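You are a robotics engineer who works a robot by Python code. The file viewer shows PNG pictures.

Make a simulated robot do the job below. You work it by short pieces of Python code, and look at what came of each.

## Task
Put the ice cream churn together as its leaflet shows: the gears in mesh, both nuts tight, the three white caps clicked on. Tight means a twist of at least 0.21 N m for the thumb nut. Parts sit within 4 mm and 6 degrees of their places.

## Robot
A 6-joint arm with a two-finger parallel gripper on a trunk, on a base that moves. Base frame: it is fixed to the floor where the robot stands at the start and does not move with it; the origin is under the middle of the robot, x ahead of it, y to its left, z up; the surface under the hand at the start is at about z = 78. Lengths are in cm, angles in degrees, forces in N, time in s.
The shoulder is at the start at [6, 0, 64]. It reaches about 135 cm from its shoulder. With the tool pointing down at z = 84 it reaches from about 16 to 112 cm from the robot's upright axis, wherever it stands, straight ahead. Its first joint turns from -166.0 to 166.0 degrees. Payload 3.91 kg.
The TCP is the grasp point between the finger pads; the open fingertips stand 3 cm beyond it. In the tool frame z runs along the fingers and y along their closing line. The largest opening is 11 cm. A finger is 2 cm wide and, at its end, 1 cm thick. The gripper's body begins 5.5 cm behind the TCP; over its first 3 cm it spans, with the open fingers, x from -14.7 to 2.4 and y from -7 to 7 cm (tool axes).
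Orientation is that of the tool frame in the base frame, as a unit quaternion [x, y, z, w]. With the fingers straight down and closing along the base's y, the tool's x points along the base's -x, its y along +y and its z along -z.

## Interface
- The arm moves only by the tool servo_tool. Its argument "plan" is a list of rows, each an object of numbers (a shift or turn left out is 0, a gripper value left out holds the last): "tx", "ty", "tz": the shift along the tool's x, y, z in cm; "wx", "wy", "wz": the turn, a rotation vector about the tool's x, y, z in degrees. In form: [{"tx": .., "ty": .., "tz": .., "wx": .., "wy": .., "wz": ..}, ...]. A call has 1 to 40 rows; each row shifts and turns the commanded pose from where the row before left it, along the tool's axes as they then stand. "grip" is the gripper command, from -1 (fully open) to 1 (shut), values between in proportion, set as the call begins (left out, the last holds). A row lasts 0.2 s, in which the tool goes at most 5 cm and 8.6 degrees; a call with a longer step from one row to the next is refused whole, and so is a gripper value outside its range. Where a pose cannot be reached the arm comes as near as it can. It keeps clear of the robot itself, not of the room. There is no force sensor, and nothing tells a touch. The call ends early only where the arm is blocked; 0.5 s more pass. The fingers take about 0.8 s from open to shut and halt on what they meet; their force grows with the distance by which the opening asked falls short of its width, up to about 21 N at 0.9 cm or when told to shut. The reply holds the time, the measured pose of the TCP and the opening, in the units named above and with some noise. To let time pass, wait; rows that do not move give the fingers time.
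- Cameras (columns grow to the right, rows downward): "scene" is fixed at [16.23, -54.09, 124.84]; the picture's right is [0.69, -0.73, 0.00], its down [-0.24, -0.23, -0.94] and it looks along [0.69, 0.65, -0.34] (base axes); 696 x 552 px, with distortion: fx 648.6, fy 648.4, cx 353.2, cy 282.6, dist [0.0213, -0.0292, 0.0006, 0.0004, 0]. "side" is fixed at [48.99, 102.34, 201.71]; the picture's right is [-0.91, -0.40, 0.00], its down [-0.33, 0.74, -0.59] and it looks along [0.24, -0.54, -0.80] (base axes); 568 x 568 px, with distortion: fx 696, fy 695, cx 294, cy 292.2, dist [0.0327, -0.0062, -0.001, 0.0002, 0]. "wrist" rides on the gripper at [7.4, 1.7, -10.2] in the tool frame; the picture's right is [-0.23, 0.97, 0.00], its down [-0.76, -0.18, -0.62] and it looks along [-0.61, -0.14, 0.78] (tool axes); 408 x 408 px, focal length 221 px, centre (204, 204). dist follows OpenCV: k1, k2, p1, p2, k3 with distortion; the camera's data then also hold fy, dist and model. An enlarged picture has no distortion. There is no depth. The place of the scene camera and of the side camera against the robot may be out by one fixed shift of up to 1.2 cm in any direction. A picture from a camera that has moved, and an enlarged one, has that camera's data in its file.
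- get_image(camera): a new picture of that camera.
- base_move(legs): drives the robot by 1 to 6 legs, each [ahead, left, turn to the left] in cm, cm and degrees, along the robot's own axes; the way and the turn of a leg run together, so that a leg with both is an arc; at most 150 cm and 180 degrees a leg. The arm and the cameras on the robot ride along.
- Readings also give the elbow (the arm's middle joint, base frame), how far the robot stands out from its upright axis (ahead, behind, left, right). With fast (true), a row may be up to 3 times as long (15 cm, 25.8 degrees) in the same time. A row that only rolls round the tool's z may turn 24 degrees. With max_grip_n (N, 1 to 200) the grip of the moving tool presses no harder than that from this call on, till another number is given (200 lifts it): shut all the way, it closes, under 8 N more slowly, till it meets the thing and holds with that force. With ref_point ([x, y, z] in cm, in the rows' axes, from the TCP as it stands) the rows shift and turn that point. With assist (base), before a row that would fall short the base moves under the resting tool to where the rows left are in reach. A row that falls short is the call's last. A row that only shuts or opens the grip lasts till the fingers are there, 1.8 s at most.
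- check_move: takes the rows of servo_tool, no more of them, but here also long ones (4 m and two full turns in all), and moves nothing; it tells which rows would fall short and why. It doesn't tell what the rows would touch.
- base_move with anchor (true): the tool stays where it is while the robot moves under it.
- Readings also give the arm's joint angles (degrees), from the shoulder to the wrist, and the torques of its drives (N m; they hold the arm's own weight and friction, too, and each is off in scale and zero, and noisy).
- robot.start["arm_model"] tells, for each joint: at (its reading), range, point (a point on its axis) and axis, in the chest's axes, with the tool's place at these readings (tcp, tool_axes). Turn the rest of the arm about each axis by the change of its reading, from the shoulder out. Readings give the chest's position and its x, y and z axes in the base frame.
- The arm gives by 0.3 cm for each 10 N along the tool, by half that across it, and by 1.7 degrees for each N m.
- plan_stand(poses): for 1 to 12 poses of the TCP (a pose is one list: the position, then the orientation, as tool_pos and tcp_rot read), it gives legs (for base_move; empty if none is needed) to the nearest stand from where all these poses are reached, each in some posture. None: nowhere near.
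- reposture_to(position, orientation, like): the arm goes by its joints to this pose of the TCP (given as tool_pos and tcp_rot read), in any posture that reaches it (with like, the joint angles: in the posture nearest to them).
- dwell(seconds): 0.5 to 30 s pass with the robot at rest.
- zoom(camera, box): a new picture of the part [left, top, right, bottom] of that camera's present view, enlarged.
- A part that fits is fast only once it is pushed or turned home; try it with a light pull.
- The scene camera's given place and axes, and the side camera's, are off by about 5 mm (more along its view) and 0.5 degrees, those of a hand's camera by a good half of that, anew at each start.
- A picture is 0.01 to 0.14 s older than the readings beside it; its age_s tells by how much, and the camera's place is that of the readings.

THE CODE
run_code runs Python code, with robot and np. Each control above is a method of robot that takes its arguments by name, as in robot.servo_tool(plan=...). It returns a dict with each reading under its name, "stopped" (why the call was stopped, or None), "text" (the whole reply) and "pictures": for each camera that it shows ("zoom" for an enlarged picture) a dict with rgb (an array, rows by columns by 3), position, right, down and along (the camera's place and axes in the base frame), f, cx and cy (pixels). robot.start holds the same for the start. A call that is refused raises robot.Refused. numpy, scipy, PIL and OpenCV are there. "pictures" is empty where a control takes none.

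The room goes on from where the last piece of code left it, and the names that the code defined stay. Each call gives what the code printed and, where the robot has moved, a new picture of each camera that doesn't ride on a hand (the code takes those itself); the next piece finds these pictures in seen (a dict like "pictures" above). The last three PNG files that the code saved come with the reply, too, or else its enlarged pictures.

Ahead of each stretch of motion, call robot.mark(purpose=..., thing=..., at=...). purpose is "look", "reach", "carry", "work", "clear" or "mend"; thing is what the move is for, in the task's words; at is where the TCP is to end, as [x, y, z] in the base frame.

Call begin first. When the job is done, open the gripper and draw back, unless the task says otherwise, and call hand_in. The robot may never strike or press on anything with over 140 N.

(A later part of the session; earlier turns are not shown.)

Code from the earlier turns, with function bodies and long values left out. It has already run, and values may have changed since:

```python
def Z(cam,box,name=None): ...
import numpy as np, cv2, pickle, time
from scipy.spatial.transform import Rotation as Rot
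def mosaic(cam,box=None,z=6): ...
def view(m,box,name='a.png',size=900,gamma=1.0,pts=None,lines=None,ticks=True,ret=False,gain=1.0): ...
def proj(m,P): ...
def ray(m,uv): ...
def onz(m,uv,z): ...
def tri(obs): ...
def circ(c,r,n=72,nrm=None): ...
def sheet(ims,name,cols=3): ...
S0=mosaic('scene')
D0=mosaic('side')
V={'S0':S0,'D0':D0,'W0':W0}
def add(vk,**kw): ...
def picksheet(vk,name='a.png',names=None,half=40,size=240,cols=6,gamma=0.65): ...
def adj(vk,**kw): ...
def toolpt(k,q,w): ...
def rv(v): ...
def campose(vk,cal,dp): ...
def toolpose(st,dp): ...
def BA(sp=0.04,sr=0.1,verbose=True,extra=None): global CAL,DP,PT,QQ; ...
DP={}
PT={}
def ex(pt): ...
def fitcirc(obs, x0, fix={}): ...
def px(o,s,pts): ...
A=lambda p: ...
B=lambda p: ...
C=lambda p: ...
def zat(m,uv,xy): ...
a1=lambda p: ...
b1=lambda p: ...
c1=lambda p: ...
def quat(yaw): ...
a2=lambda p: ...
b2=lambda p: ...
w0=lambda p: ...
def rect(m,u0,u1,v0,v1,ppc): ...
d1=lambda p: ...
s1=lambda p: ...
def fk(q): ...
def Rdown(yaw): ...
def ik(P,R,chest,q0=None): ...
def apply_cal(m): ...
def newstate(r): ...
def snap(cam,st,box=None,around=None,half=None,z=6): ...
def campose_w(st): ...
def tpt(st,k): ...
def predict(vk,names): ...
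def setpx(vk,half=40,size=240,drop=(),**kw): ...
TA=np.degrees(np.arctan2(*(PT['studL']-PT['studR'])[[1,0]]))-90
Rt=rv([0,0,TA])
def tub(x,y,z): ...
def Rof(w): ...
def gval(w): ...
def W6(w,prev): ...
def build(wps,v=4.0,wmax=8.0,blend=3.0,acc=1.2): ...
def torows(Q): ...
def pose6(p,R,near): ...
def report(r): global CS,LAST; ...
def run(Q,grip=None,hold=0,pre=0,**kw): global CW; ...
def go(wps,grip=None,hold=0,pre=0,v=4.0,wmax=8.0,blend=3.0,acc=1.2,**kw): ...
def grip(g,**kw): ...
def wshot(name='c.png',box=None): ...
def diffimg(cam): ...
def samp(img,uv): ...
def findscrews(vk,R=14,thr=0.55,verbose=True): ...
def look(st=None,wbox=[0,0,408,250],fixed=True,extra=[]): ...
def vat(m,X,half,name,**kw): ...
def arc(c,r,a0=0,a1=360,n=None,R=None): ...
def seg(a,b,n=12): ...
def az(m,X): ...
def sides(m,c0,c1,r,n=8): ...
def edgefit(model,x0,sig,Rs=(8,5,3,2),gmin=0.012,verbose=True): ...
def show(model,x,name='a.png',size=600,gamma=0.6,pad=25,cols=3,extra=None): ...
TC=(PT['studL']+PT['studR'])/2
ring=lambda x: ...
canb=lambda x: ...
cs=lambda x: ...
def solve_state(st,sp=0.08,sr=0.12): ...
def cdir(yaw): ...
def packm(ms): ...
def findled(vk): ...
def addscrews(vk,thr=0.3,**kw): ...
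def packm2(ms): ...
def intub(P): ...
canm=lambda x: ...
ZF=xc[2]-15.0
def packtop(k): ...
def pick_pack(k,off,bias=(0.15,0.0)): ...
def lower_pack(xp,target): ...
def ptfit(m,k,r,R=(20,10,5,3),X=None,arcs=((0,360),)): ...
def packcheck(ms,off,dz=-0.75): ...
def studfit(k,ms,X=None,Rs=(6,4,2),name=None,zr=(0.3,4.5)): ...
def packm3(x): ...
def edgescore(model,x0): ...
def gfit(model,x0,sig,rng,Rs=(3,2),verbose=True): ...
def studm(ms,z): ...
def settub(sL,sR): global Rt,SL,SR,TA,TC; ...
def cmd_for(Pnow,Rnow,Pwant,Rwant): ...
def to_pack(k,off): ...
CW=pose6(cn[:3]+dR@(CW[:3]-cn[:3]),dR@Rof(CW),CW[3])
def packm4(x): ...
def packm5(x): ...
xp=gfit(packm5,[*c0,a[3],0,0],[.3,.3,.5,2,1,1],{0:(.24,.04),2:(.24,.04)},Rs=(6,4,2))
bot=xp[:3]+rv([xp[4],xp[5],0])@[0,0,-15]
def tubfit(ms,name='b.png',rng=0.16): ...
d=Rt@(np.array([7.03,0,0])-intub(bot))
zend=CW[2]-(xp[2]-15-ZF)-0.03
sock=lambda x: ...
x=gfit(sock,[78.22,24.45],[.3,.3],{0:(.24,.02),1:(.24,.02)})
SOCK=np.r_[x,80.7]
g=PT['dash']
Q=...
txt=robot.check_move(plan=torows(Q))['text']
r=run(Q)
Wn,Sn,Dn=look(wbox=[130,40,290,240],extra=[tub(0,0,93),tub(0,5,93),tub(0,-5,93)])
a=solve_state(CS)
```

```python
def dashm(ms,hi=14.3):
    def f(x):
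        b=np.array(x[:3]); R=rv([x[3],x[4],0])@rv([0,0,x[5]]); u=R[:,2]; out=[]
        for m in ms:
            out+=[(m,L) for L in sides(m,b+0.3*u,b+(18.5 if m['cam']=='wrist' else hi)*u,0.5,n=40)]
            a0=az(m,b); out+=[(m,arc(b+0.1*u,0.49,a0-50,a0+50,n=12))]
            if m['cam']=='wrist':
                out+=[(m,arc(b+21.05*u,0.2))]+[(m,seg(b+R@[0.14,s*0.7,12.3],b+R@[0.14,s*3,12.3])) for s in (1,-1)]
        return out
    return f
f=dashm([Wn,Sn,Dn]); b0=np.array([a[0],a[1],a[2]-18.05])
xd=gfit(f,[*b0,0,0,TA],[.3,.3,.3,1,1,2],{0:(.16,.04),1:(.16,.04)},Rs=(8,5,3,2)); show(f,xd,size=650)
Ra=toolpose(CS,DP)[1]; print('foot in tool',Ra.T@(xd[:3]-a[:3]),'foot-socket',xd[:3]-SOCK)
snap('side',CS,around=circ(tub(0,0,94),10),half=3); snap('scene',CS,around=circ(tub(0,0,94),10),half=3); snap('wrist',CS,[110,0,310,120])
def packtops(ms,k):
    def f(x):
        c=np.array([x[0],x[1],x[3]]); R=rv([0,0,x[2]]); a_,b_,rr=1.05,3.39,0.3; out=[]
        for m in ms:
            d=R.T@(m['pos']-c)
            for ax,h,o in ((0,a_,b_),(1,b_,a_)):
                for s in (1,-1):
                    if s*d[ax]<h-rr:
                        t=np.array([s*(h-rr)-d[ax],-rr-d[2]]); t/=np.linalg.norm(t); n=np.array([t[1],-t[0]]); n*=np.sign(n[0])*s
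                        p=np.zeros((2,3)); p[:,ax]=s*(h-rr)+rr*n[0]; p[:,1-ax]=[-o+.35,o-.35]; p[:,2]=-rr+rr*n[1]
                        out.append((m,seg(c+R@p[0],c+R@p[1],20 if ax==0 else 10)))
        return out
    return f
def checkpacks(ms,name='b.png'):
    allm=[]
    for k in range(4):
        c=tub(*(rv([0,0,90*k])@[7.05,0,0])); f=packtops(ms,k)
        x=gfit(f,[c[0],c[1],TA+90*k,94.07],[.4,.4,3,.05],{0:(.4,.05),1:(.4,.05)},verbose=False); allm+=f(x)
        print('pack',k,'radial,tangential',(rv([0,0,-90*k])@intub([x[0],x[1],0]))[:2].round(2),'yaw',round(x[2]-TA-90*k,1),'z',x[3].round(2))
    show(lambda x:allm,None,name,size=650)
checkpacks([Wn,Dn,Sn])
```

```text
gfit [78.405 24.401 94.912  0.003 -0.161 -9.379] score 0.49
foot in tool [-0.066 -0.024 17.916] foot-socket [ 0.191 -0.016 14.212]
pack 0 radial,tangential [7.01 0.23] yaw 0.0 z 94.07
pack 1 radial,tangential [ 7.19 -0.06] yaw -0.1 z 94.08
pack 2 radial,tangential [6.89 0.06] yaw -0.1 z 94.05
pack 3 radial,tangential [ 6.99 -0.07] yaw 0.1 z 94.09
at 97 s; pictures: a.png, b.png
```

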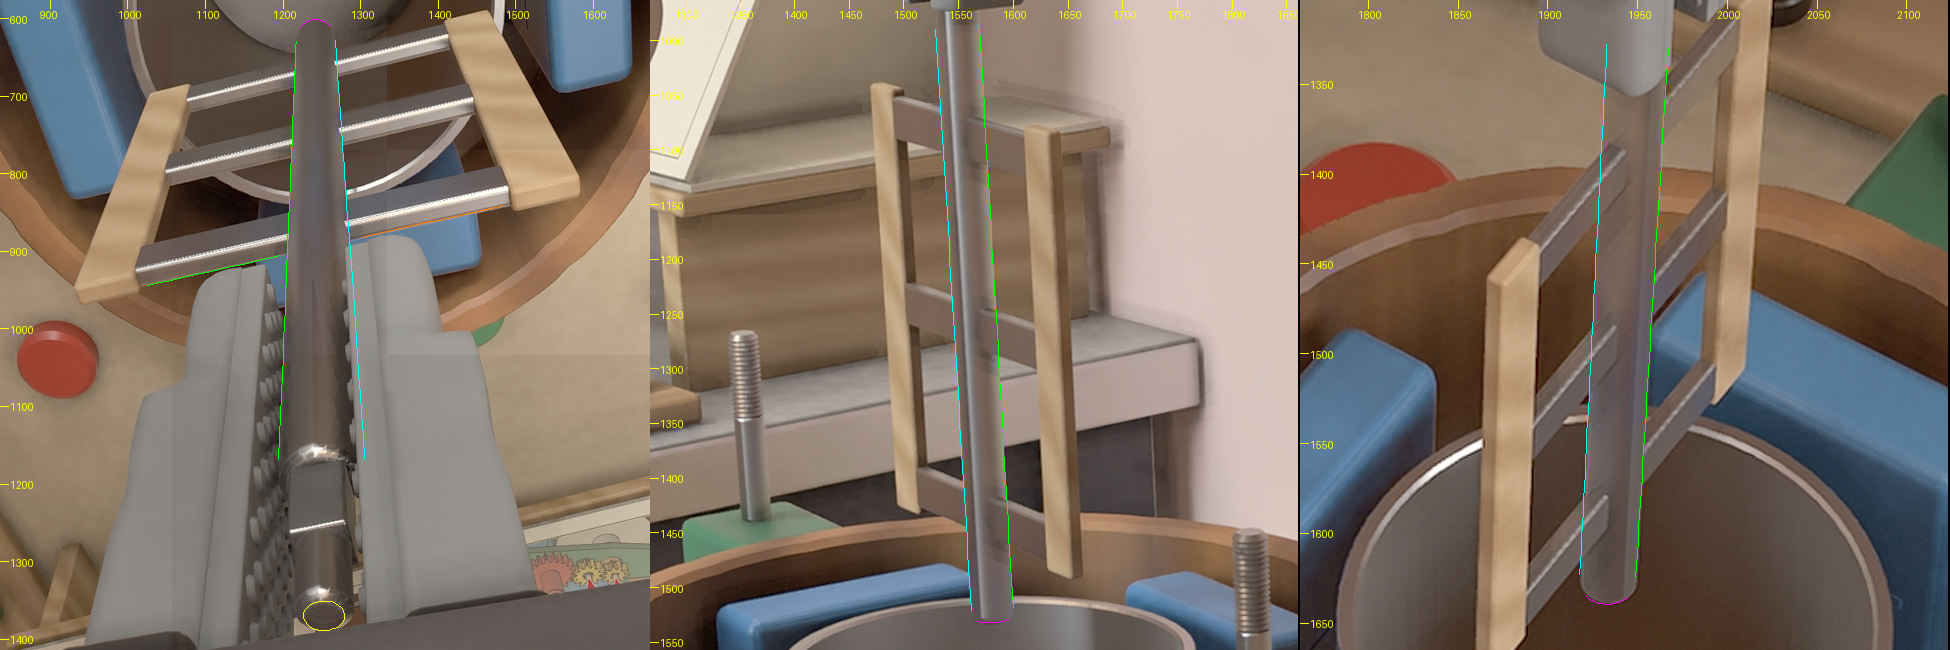

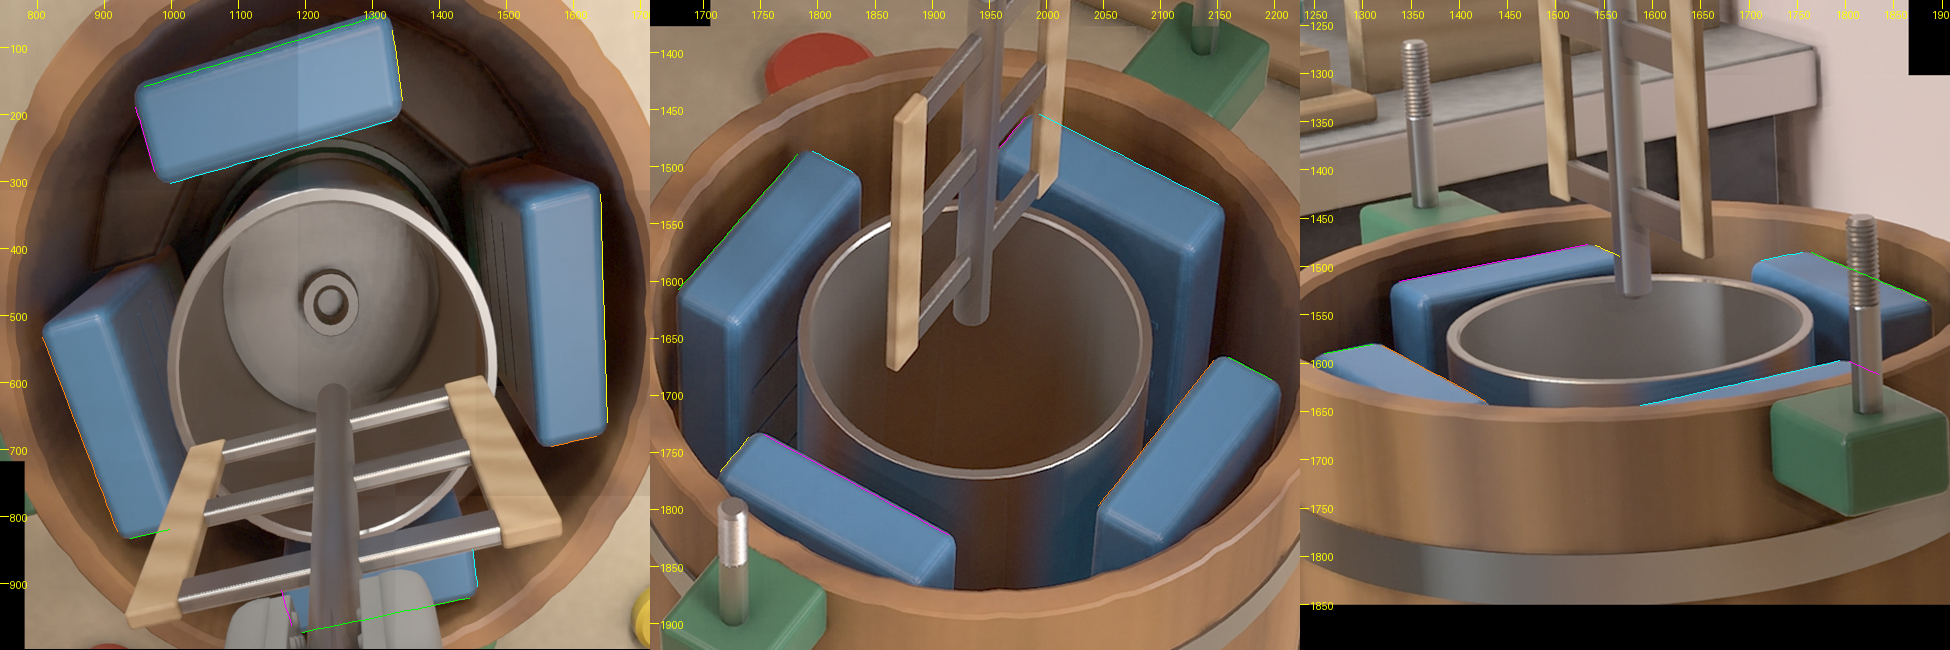

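```python
Rd=rv([xd[3],xd[4],0])@rv([0,0,xd[5]]); FOOT=Ra.T@(xd[:3]-a[:3]); RDT=Ra.T@Rd
w=cmd_for(xd[:3],Rd,SOCK+[0.04,-0.02,0.5],rv([0,0,TA])); print(w)
r=go([((w[0],w[1],CW[2]-1.5,*w[3:]),1.5),(tuple(w),2.5)],blend=0.7)
Wn,Sn,Dn=look(wbox=[170,60,240,240],extra=[tub(0,0,93),SL,SR]); a=solve_state(CS); Ra=toolpose(CS,DP)[1]
sock=lambda x:[(Wn,arc([x[0],x[1],80.7],1.15,70,290)),(Wn,arc([x[0],x[1],80.7],0.75,70,290))]
x=gfit(sock,SOCK[:2],[.3,.3],{0:(.2,.02),1:(.2,.02)})
ft=a[:3]+Ra@FOOT; print('foot',ft,'socket seen',x,'foot-socket',ft[:2]-x)
e=Rot.from_matrix(Ra@RDT); 
M=dashm([Wn])([*ft,*Rot.from_matrix(Ra@RDT@rv([0,0,-TA])).as_rotvec(degrees=True)[:2],TA])
vat(Wn,SOCK,130,'a.png',size=900,gamma=0.6,lines=[proj(Wn,P) for _,P in sock(x)+M])
```

```text
[ 78.163  24.464  99.088 -10.756  -0.001   0.161]
st 40 t 98.8 cmd [ 78.16  24.46  99.09 -10.76] read-cmd [-0.05  0.11  0.11  0.09  0.02  0.07] w 0.95 stopped None
   q [-3.0, -9.2, 0.0, 107.6, 0.1, 81.7, 14.0] tau [0.55, -17.14, -0.33, -21.91, -0.07, -0.18, 0.08]
wrist-cmd [ 0.04  0.11 -0.17  0.02  0.12  0.25]
S40 {'fRm': [3.7, 6.0], 'led': [3.2, 5.7], 'sA': [3.0, 4.6], 'sB': [3.0, 4.5], 'sC': [3.1, 5.0], 'sD': [3.0, 5.7]}
D40 {'led': [0.6, 0.7]}
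actual [ 78.12  24.49  99.07 -10.69   0.1    0.29] actual-cmd [-0.04  0.03 -0.02  0.06  0.1   0.12]
gfit [78.231 24.422] score 0.76
foot [78.094 24.485 81.156] socket seen [78.231 24.422] foot-socket [-0.137  0.063]
a.png origin 1111 497 scale 3.4615
at 99 s; pictures: scene, side, a.png
```

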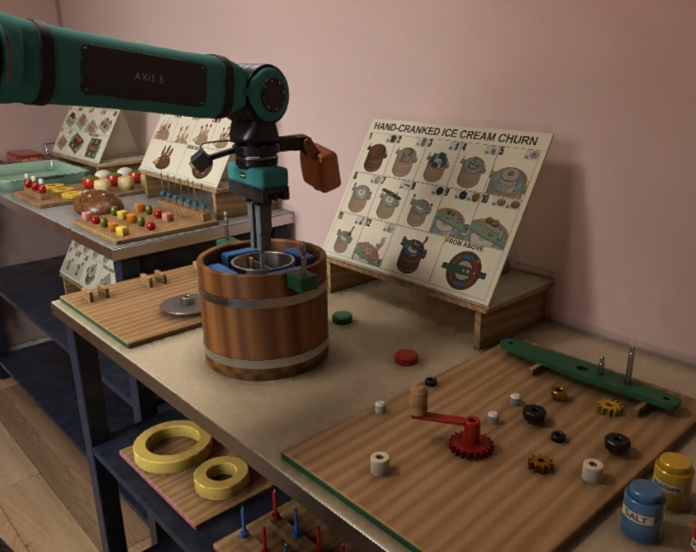

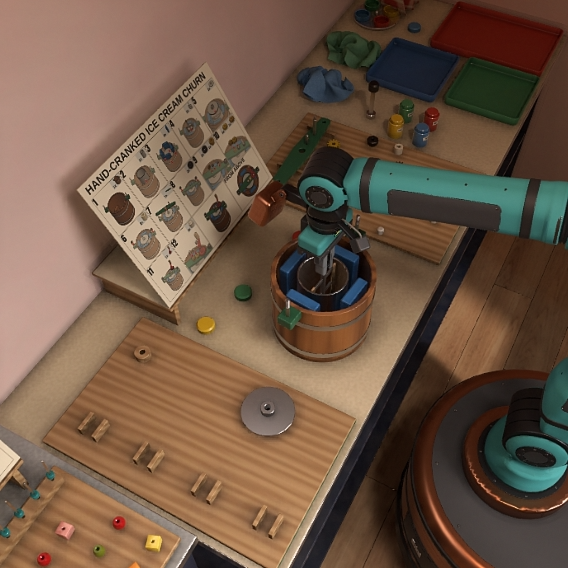

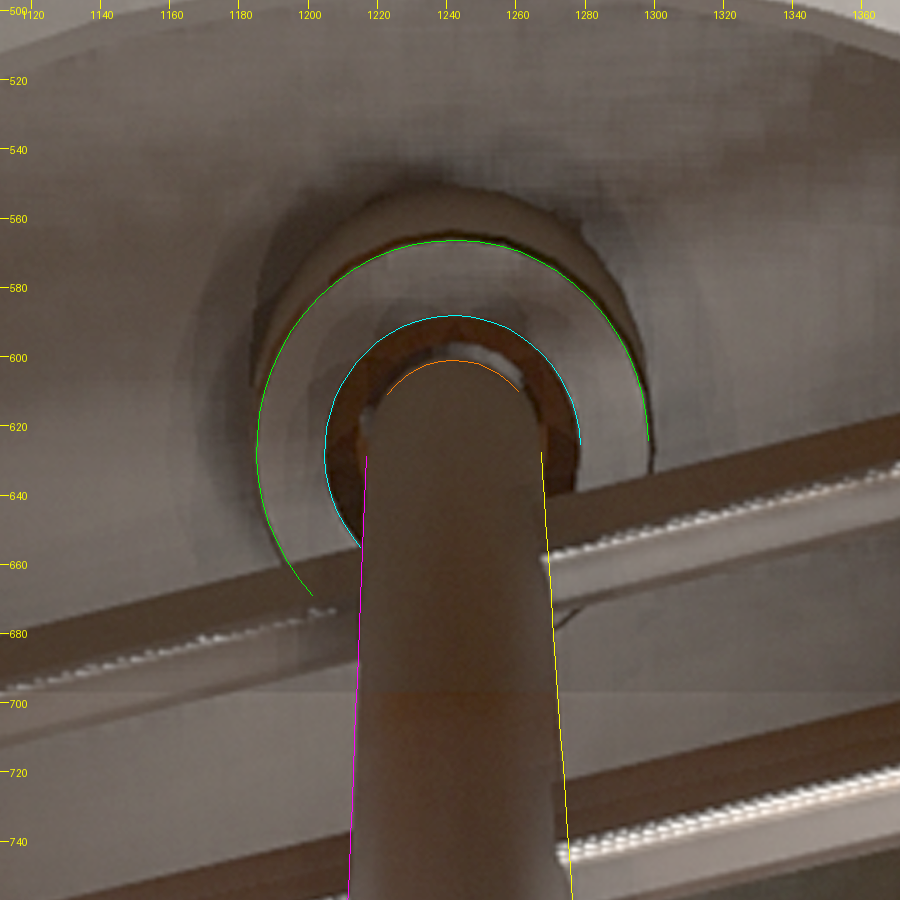

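```python
d=x-ft[:2]
r=go([((CW[0]+d[0],CW[1]+d[1],CW[2]-0.25),0.3),((CW[0]+d[0],CW[1]+d[1],CW[2]-1.8),0.45)],blend=0.12)
Wn,Sn,Dn=look(wbox=[170,60,240,240],extra=[tub(0,0,93),SL,SR]); a=solve_state(CS); Ra=toolpose(CS,DP)[1]
ft=a[:3]+Ra@FOOT; print('foot',ft)
M=dashm([Wn])([*ft,*Rot.from_matrix(Ra@RDT@rv([0,0,-TA])).as_rotvec(degrees=True)[:2],TA])
L=[proj(Wn,P) for _,P in M]
sheet([vat(Wn,SOCK,130,None,size=650,gamma=0.6,lines=L,ret=True),vat(Wn,ft+[0,0,20],170,None,size=650,gamma=0.6,lines=L,ret=True),vat(V['W39'],toolpose(39,DP)[0]+toolpose(39,DP)[1]@(FOOT+RDT@[0,0,20]),170,None,size=650,gamma=0.6,lines=L,ret=True)],'a.png')
```

```text
st 41 t 100.0 cmd [ 78.3   24.4   97.29 -10.76] read-cmd [-0.09 -0.    0.15  0.09  0.02  0.07] w 0.95 stopped None
   q [-2.9, -9.0, 0.0, 109.2, 0.1, 80.0, 13.9] tau [0.13, -16.3, 0.09, -19.7, -0.1, 0.02, 0.04]
wrist-cmd [-0.04  0.14 -0.    0.1   0.02  0.3 ]
S41 {'fRm': [1.1, 1.5], 'led': [0.4, 0.8], 'sA': [0.5, 0.3], 'sB': [0.6, 0.4], 'sC': [0.4, 0.7], 'sD': [0.4, 1.2]}
D41 {}
actual [ 78.23  24.43  97.41 -10.67   0.06   0.31] actual-cmd [-0.07  0.03  0.12  0.08  0.06  0.15]
foot [78.195 24.409 79.491]
at 100 s; pictures: scene, side, a.png
```

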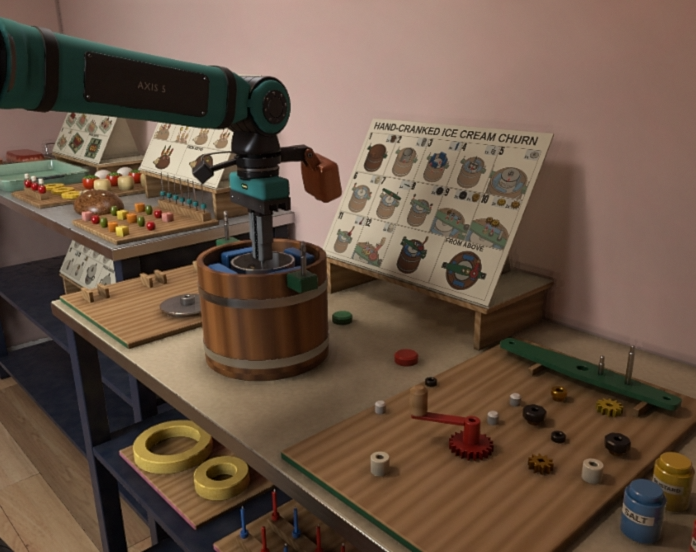

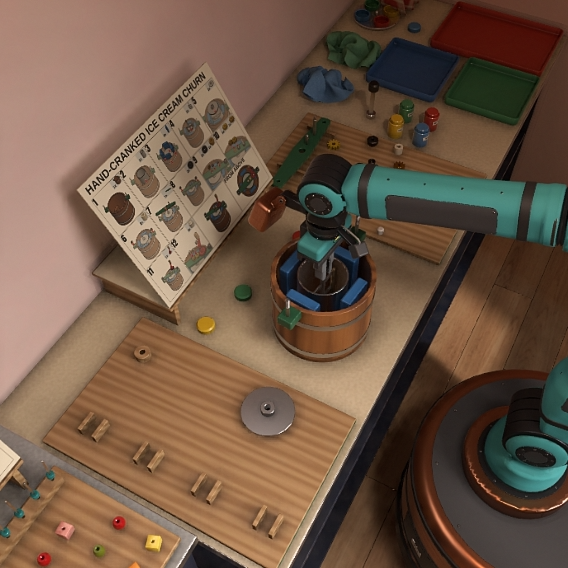

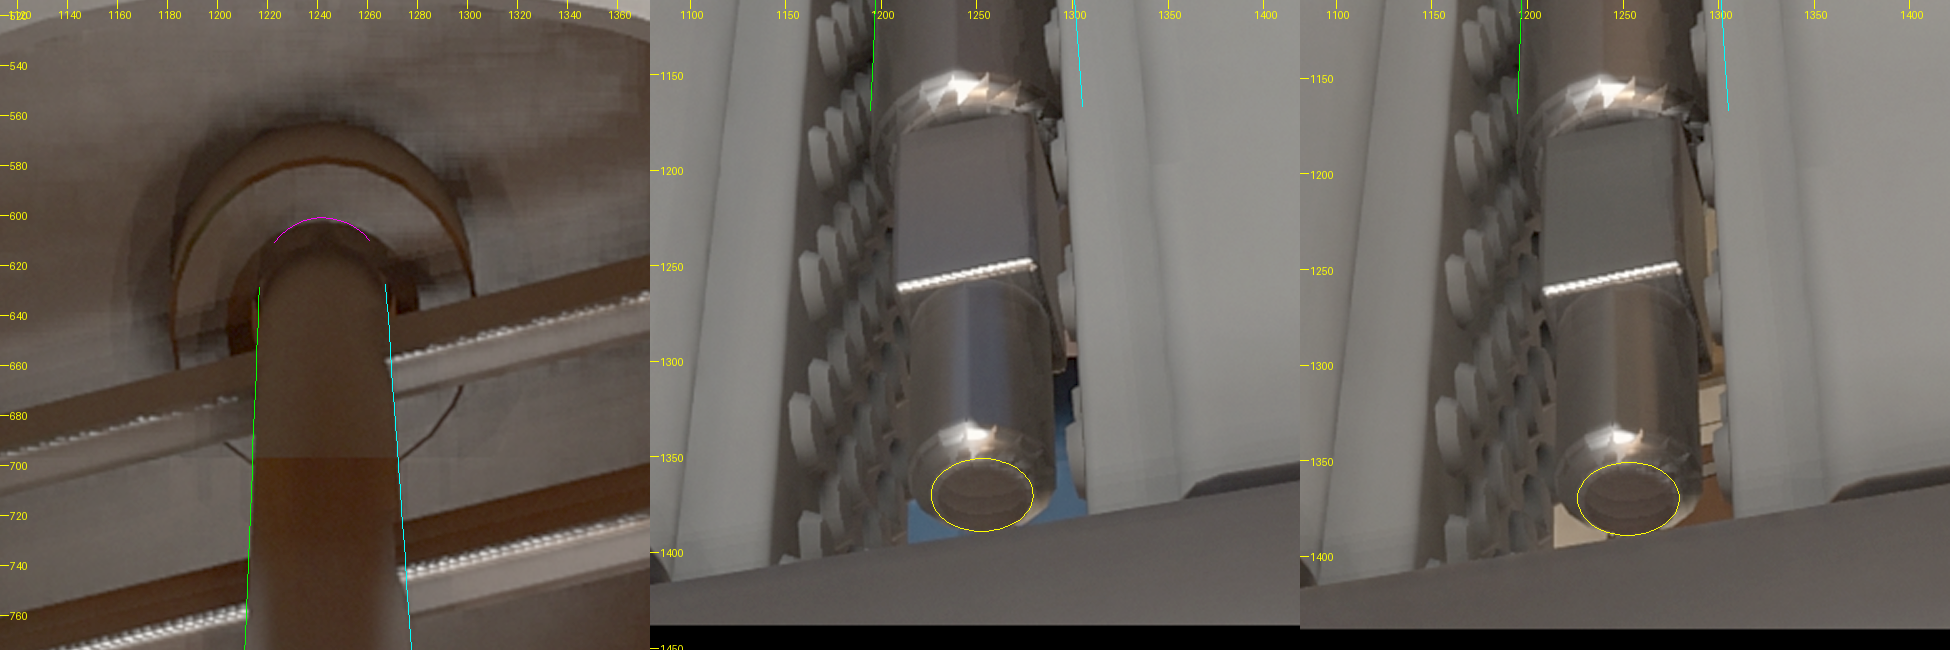

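```python
robot.mark(purpose='clear',thing='dasher',at=[CW[0],CW[1],106])
grip(gval(4.2))
g=PT['lid']
robot.mark(purpose='reach',thing='lid',at=[g[0],g[1],83.6])
Q=build([((CW[0],CW[1],103),3.0),(CW[0],CW[1],107.5),(g[0],g[1],106,-10,0,0),((g[0],g[1],88),3.5)],blend=[1,3,4])
r=run(Q)
Wn,Sn,Dn=look(wbox=[110,40,310,210],extra=[tub(0,0,101),tub(0,0,93),g,g+[-5,0,-2]]); a=solve_state(CS)
view(Wn,[660,240,1860,1260],'a.png',size=1200,gamma=0.8,pts=proj(Wn,[g]),ticks=2)
vat(S0,g-[0,0,1],190,'b.png',size=1000,gamma=0.7,ticks=2)
vat(Sn,tub(0,0,97),200,'c.png',size=800,gamma=0.7,pts=proj(Sn,[[SOCK[0],SOCK[1],100.54]]))
```

```text
st 42 t 100.7 cmd [ 78.3   24.4   97.29 -10.76] read-cmd [-0.1   0.12 -0.03  0.09  0.02  0.07] w 4.2 stopped None
   q [-2.9, -8.9, 0.0, 109.3, 0.1, 79.8, 13.9] tau [-0.21, -16.78, 0.33, -21.2, -0.14, -0.01, 0.05]
st 43 t 105.3 cmd [ 78.89  48.87  88.   -10.  ] read-cmd [-0.09  0.02 -0.05 -0.1  -0.09  0.24] w 4.2 stopped None
   q [-28.1, -0.2, 0.0, 110.4, 0.0, 69.9, 38.6] tau [0.67, -24.85, 1.04, -21.12, -0.15, 0.05, -0.01]
wrist-cmd [-0.15  0.3  -0.07 -0.11 -0.15  0.4 ]
S43 {'fRp': [-1.2, -0.6], 'fRm': [-0.7, -0.4], 'sD': [-0.6, -0.5]}
D43 {}
actual [ 78.8   48.95  87.95 -10.1   -0.11   0.31] actual-cmd [-0.09  0.08 -0.05 -0.1  -0.11  0.31]
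a.png origin 660 240 scale 1.0000
b.png origin 936 1616 scale 2.6316
c.png origin 1369 1257 scale 2.0000
at 105 s; pictures: scene, side, a.png, b.png, c.png
```

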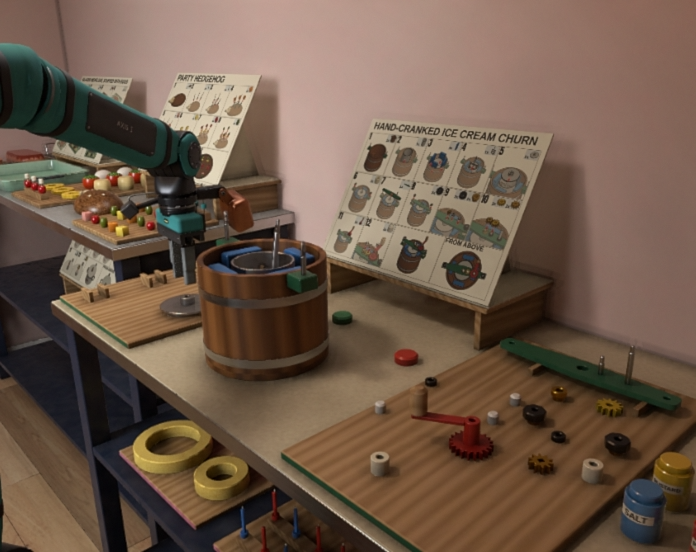

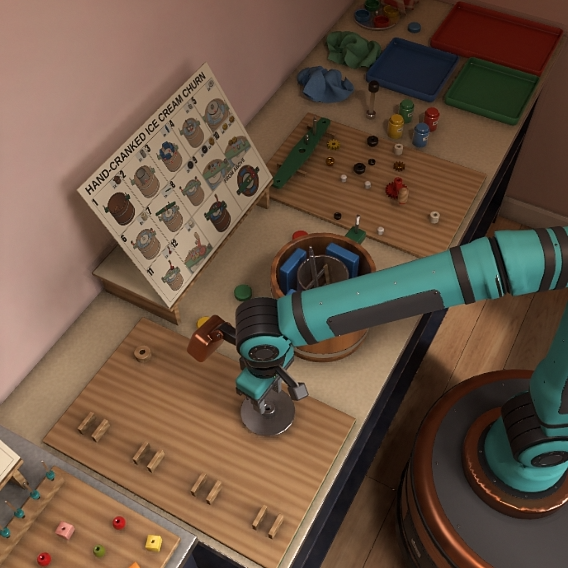

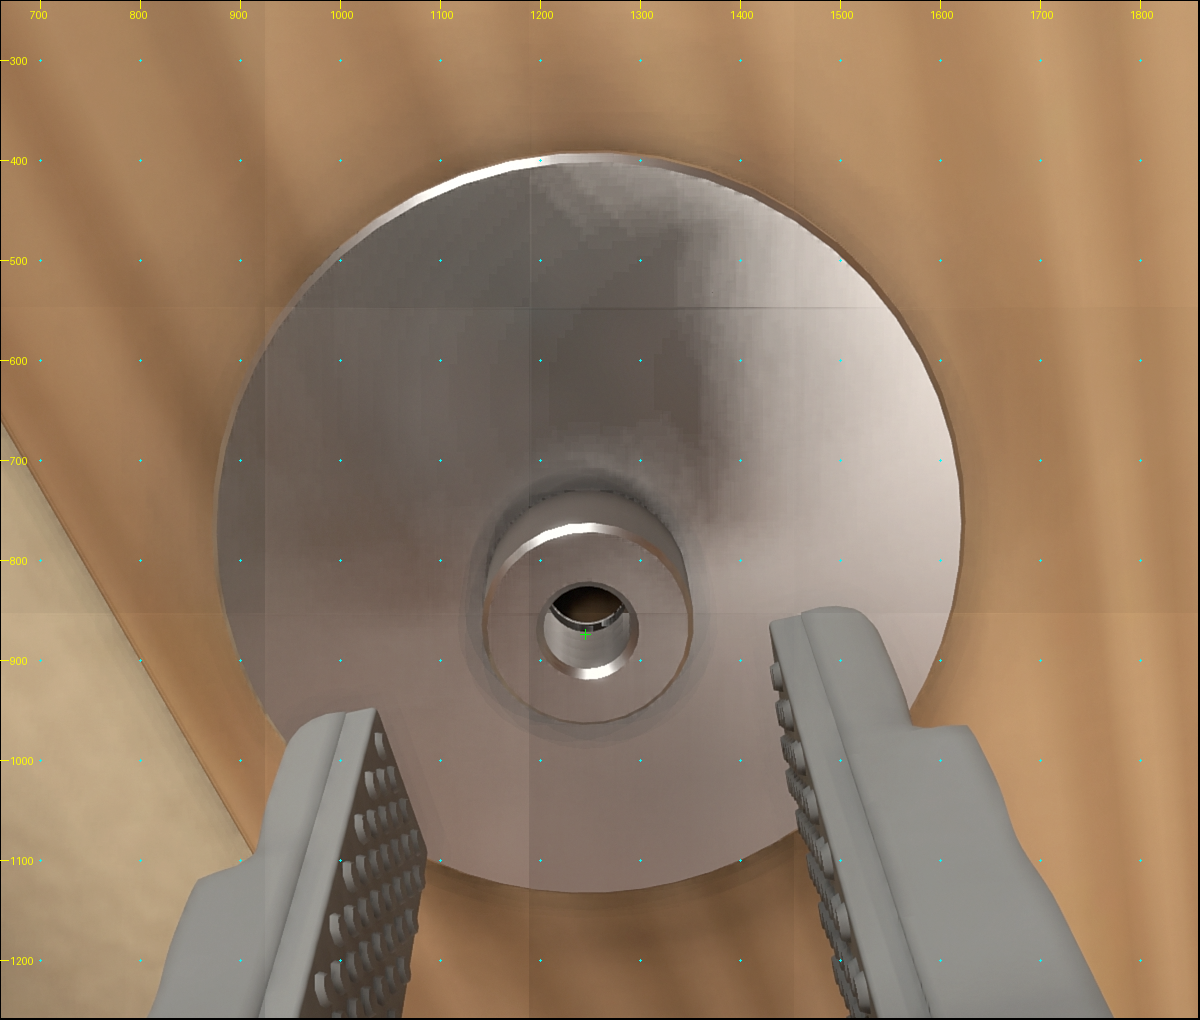

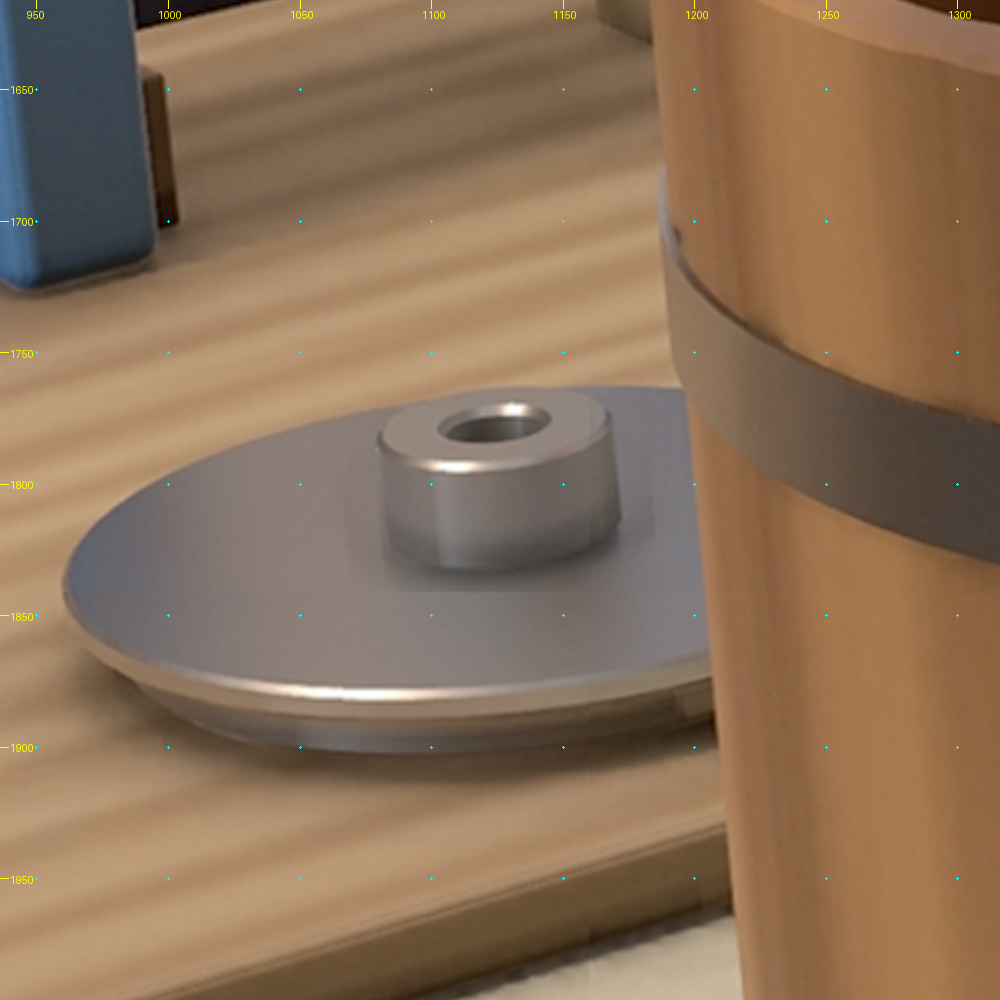

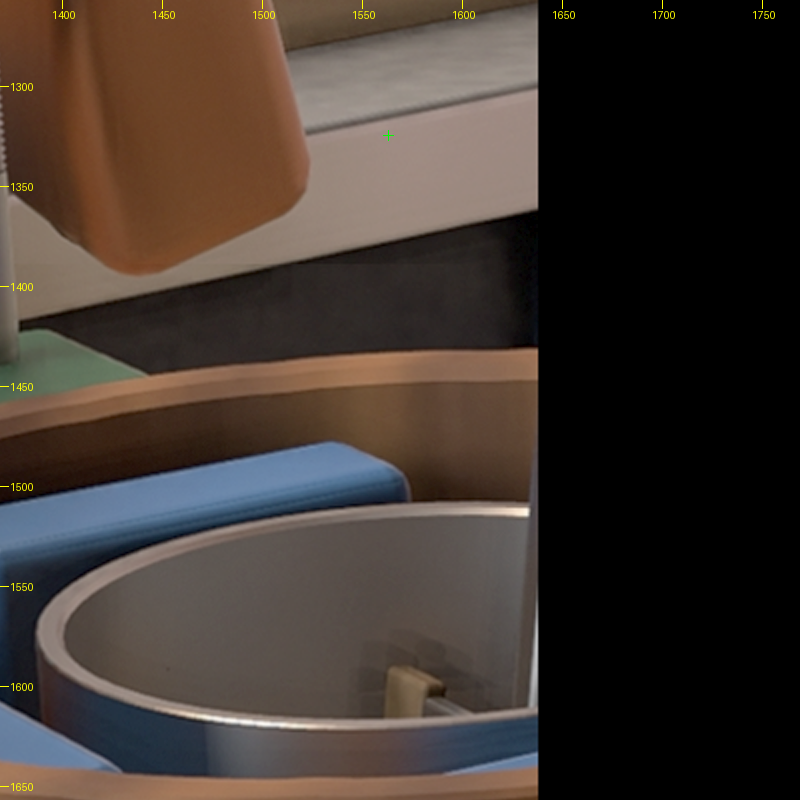

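```python
snap('scene',CS,around=[tub(0,0,102),tub(6,-3,102),tub(-6,3,92),tub(6,-3,92)],half=5); snap('side',CS,around=circ(tub(0,0,96),9),half=3)
vat(Sn,tub(2,0,97),220,'a.png',size=1100,gamma=0.7,ticks=2)
vat(Dn,tub(1,0,95),220,'b.png',size=1100,gamma=0.6,ticks=2)
```

```text
a.png origin 1416 1224 scale 2.5000
b.png origin 1695 1396 scale 2.5000
at 105 s; pictures: a.png, b.png
```

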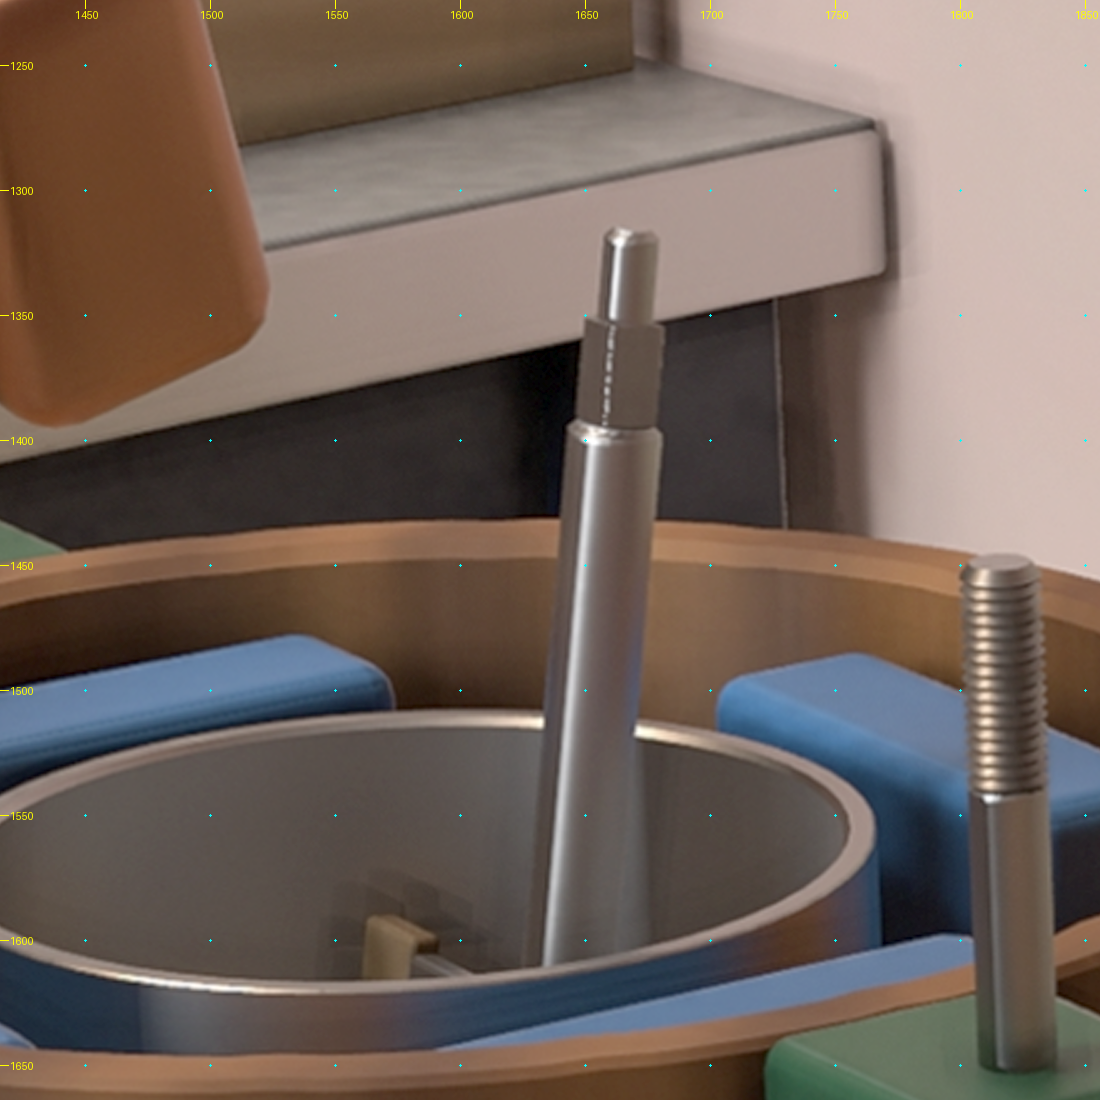

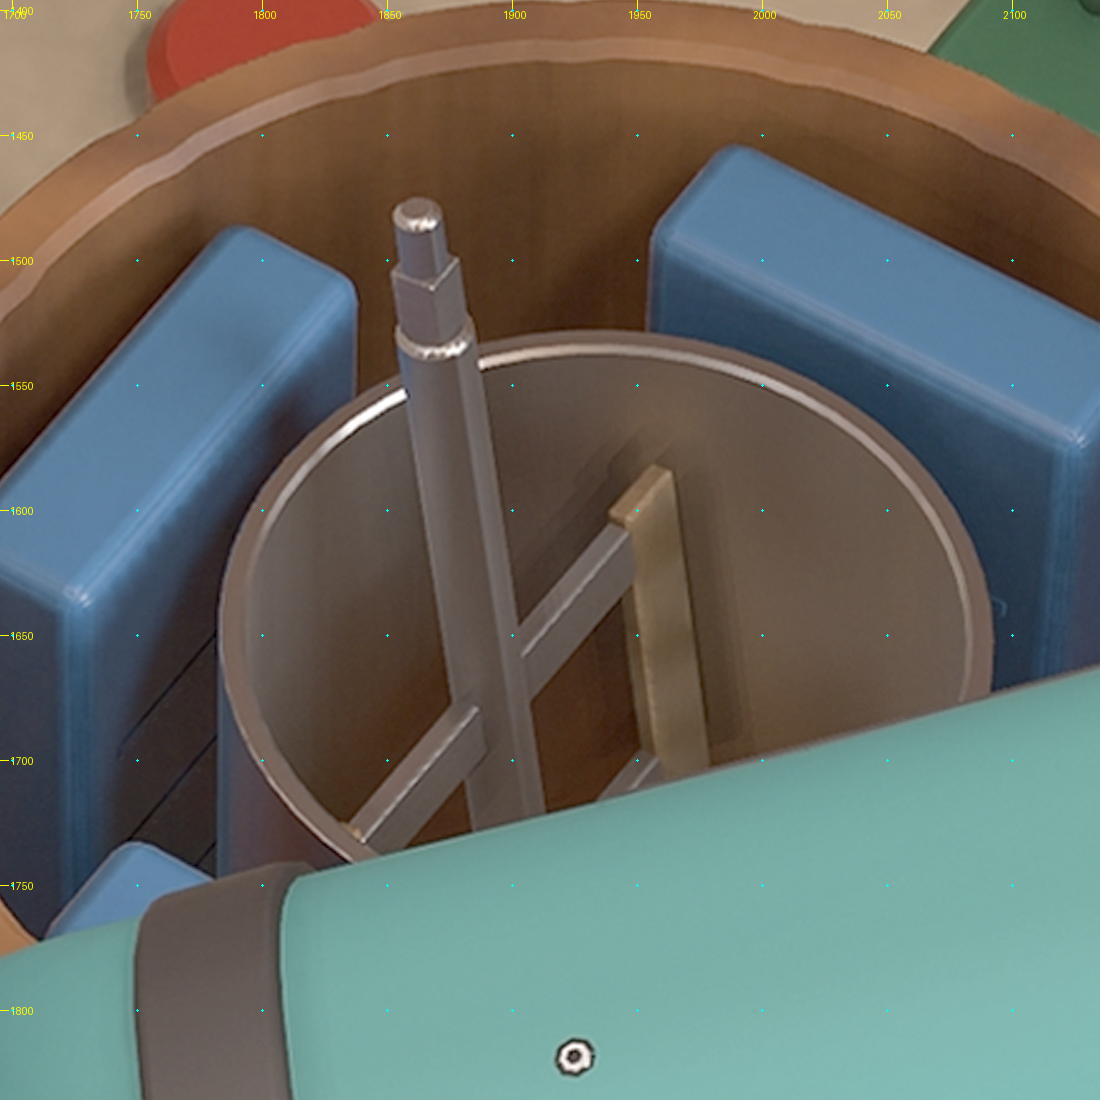

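```python
sp=lambda p:px((1416,1224),2.5,p); dp_=lambda p:px((1695,1396),2.5,p)
tip,e=tri([(Sn,sp([(632,231)])[0]),(Dn,dp_([(418,208)])[0])]); print(tip,e)
sh,e=tri([(Sn,sp([(615,428)])[0]),(Dn,dp_([(435,335)])[0])]); print(sh,e)
def dashtop(ms,lo=93.5):
    def f(x):
        t=np.array(x[:3]); u=rv([x[3],x[4],0])[:,2]; out=[]
        for m in ms:
            out+=[(m,L) for L in sides(m,t-2.3*u,t-(t[2]-lo)*u,0.5,n=20)]+[(m,L) for L in sides(m,t-0.15*u,t-0.85*u,0.3,n=6)]
            a0=az(m,t); out+=[(m,arc(t,0.2,a0+120,a0+240,n=8,R=rv([x[3],x[4],0])))]
        return out
    return f
u0=(tip-np.r_[SOCK[:2],79.5]); print(np.linalg.norm(u0)); u0/=np.linalg.norm(u0)
f=dashtop([Sn,Dn]); xt=edgefit(f,[*tip,-np.degrees(u0[1]),np.degrees(u0[0])],[.1,.1,.1,2,2],Rs=(4,3,2)); show(f,xt,'b.png',size=500)
u=rv([xt[3],xt[4],0])[:,2]; print('foot by axis',xt[:3]-21.05*u,'socket',SOCK, 'at socket top',xt[:3]-u*(xt[2]-80.7)/u[2])
def lidm(ms):
    def f(x):
        c=np.array(x[:3]); out=[]
        for m in ms:
            a0=az(m,c)
            out+=[(m,arc(c,0.65)),(m,arc(c,x[3]-0.1)),(m,arc(c-[0,0,x[5]],x[4]-0.1,a0+100,a0+260))]
            out+=[(m,arc(c-[0,0,x[6]],x[4],a0-70,a0+70))]
        return out
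    return f
f=lidm([Wn,D0,S0]); xl=edgefit(f,[*PT['lid'],1.4,5.2,1.5,1.9],[.1,.1,.05,.1,.1,.2,.2],Rs=(8,5,3,2)); show(f,xl)
b=lambda p:px((936,1616),2.6316,p); c=PT['lid']; d=(S0['pos']-c)[:2]; d/=np.linalg.norm(d)
print('boss foot',zat(S0,b([(490,569)])[0],c[:2]+1.4*d),'flange top',zat(S0,b([(420,688)])[0],c[:2]+5.1*d),'flange bottom',zat(S0,b([(420,718)])[0],c[:2]+5.2*d))
print('plug foot r', np.linalg.norm(onz(S0,b([(420,753)])[0],79.05)[:2]-c[:2]))
```

```text
[ 81.249  23.775 100.307] [0.012, 0.012]
[80.941 23.904 98.168] [0.034, 0.034]
21.037083648418815
fit [ 81.259  23.794 100.275   1.759   8.496] used 113/122 med err 0.27
foot by axis [78.15  24.438 79.465] socket [78.214 24.417 80.7  ] at socket top [78.334 24.399 80.7  ]
fit [78.897 48.885 81.69   1.417  5.198  1.411  1.72 ] used 437/519 med err 0.44
boss foot (np.float64(80.35893637852128), 0.21) flange top (np.float64(80.36287329672783), 1.122) flange bottom (np.float64(80.0294566863451), 1.156)
plug foot r 4.012879584841308
at 105 s; pictures: b.png, a.png
```

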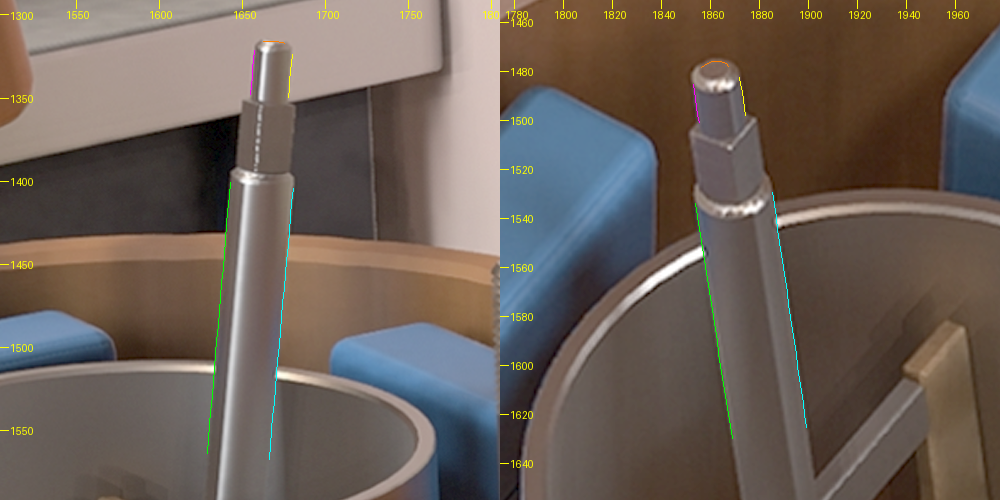

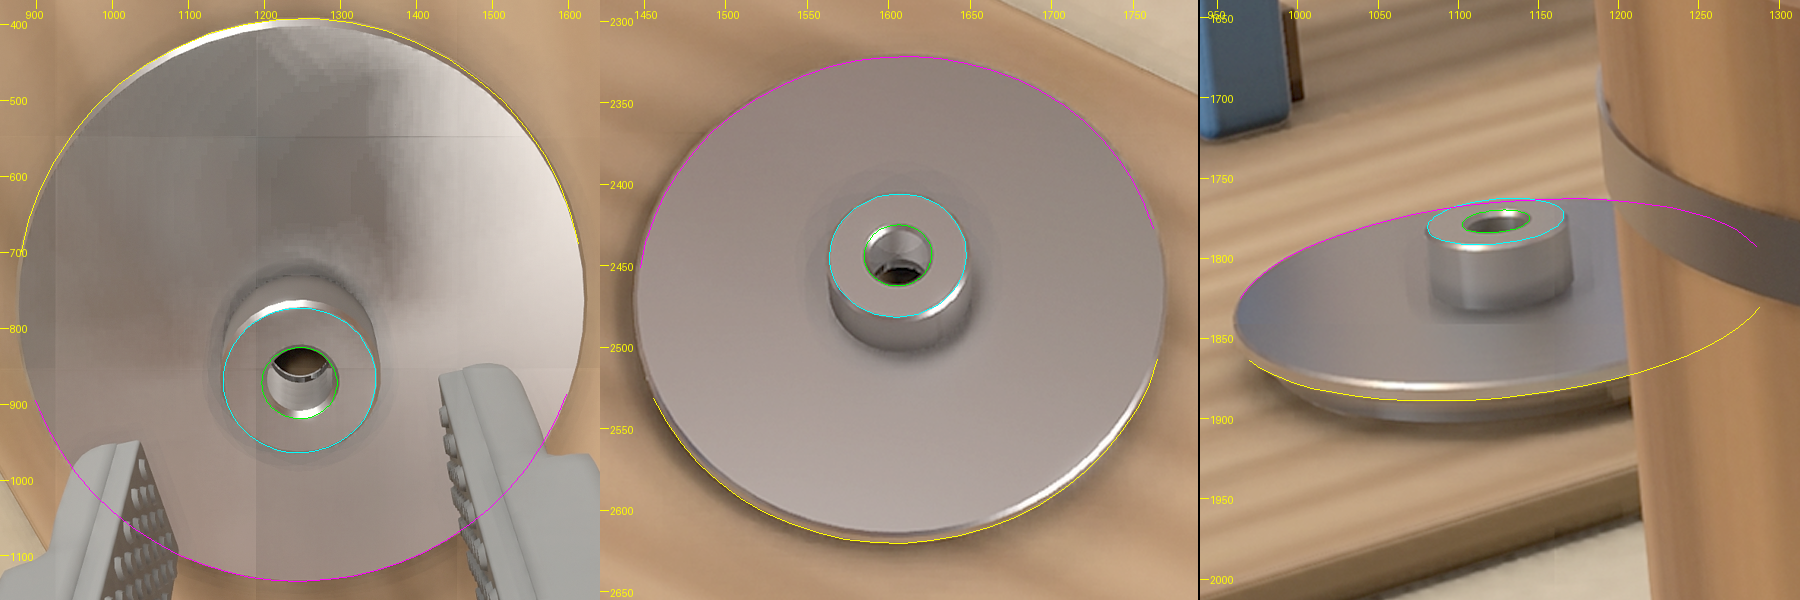

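```python
d=xl[:2]-a[:2]
go([((CW[0]+d[0],CW[1]+d[1],83.52,-10,0,-0.15),1.5)],grip=gval(4.2))
r=grip(1); assert 2.5<r['width']<3.0
robot.mark(purpose='carry',thing='lid',at=[SOCK[0],SOCK[1],97.7])
Q=build([(CW[0],CW[1],107.5),(xt[0],xt[1],107.5),((xt[0],xt[1],105.6),1.2)],blend=[4,0.9])
r=run(Q)
Wn,Sn,Dn=look(wbox=[100,30,320,240],extra=[tub(0,0,93),SL,SR,tub(9,0,100)]); a=solve_state(CS); Ra=toolpose(CS,DP)[1]
def lidm2(ms,full=False):
    def f(x):
        c=np.array(x[:3]); R=rv([x[3],x[4],0]); u=R[:,2]; out=[]
        for m in ms:
            a0=az(m,c)
            if m['cam']=='wrist': out+=[(m,arc(c,0.65,R=R)),(m,arc(c,1.32,a0-60,a0+60,R=R)),(m,arc(c-1.72*u,5.2,a0-75,a0+75,R=R))]
            elif m['cam']=='side': out+=[(m,arc(c-1.72*u,5.2,a0-75,a0+75,R=R))]
            else: out+=[(m,arc(c-1.72*u,5.2,a0-85,a0+85,R=R)),(m,arc(c-1.41*u,5.1,a0+90,a0+150,R=R)),(m,arc(c-1.41*u,5.1,a0+210,a0+270,R=R))]
        return out
    return f
f=lidm2([Wn,Sn,Dn]); c0=a[:3]+Ra@[0,0,1.8]
xl2=gfit(f,[*c0,0,0],[.2,.2,.2,1,1],{0:(.15,.03),2:(.15,.03)},Rs=(6,4,2))
ft=dashtop([Sn],lo=95); show(f,xl2,size=650,extra=ft(xt))
print('lid in tool',Ra.T@(xl2[:3]-a[:3]),'hole bottom - tip',xl2[:3]-2.64*rv([xl2[3],xl2[4],0])[:,2]-xt[:3])
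```

```text
st 44 t 106.8 cmd [ 78.99  48.81  83.52 -10.  ] read-cmd [-0.1  -0.02 -0.01  0.24  0.1   0.03] w 4.2 stopped None
   q [-28.0, 1.0, 0.0, 114.0, 0.1, 64.7, 37.9] tau [0.14, -25.75, 0.04, -20.04, -0.1, -0.06, 0.04]
st 45 t 107.3 cmd [ 78.99  48.81  83.52 -10.  ] read-cmd [-0.09 -0.01  0.03  0.24 -0.01  0.04] w 2.66 stopped None
   q [-28.0, 1.1, 0.0, 113.9, 0.1, 64.8, 38.0] tau [-0.22, -26.83, -0.08, -20.86, -0.25, 0.03, 0.1]
st 46 t 111.5 cmd [ 81.26  23.79 105.6  -10.  ] read-cmd [-0.11 -0.16  0.14  0.24 -0.01  0.04] w 2.66 stopped None
   q [-2.0, -6.4, 0.0, 98.1, 0.2, 88.2, 12.0] tau [0.19, -19.72, -0.19, -22.23, -0.14, 0.08, 0.12]
wrist-cmd [0.07 0.06 0.02 0.34 0.09 0.31]
S46 {'fRp': [-0.8, 2.4], 'fRm': [-0.5, 2.9], 'led': [-0.0, 2.8], 'sA': [-0.2, 1.5], 'sB': [-0.3, 1.5], 'sC': [-0.2, 2.1], 'sD': [-0.3, 2.6]}
D46 {'led': [-5.3, 4.1], 'sA': [-5.0, 3.9], 'sB': [-5.0, 3.9], 'sC': [-5.1, 4.0]}
actual [ 81.23  23.78 105.66  -9.72   0.07   0.  ] actual-cmd [-0.02 -0.02  0.06  0.28  0.07  0.15]
gfit [ 81.287  23.778 103.899   0.107  -0.059] score 0.59
lid in tool [-0.052  0.009  1.762] hole bottom - tip [ 0.031 -0.011  0.984]
at 112 s; pictures: scene, side, a.png
```

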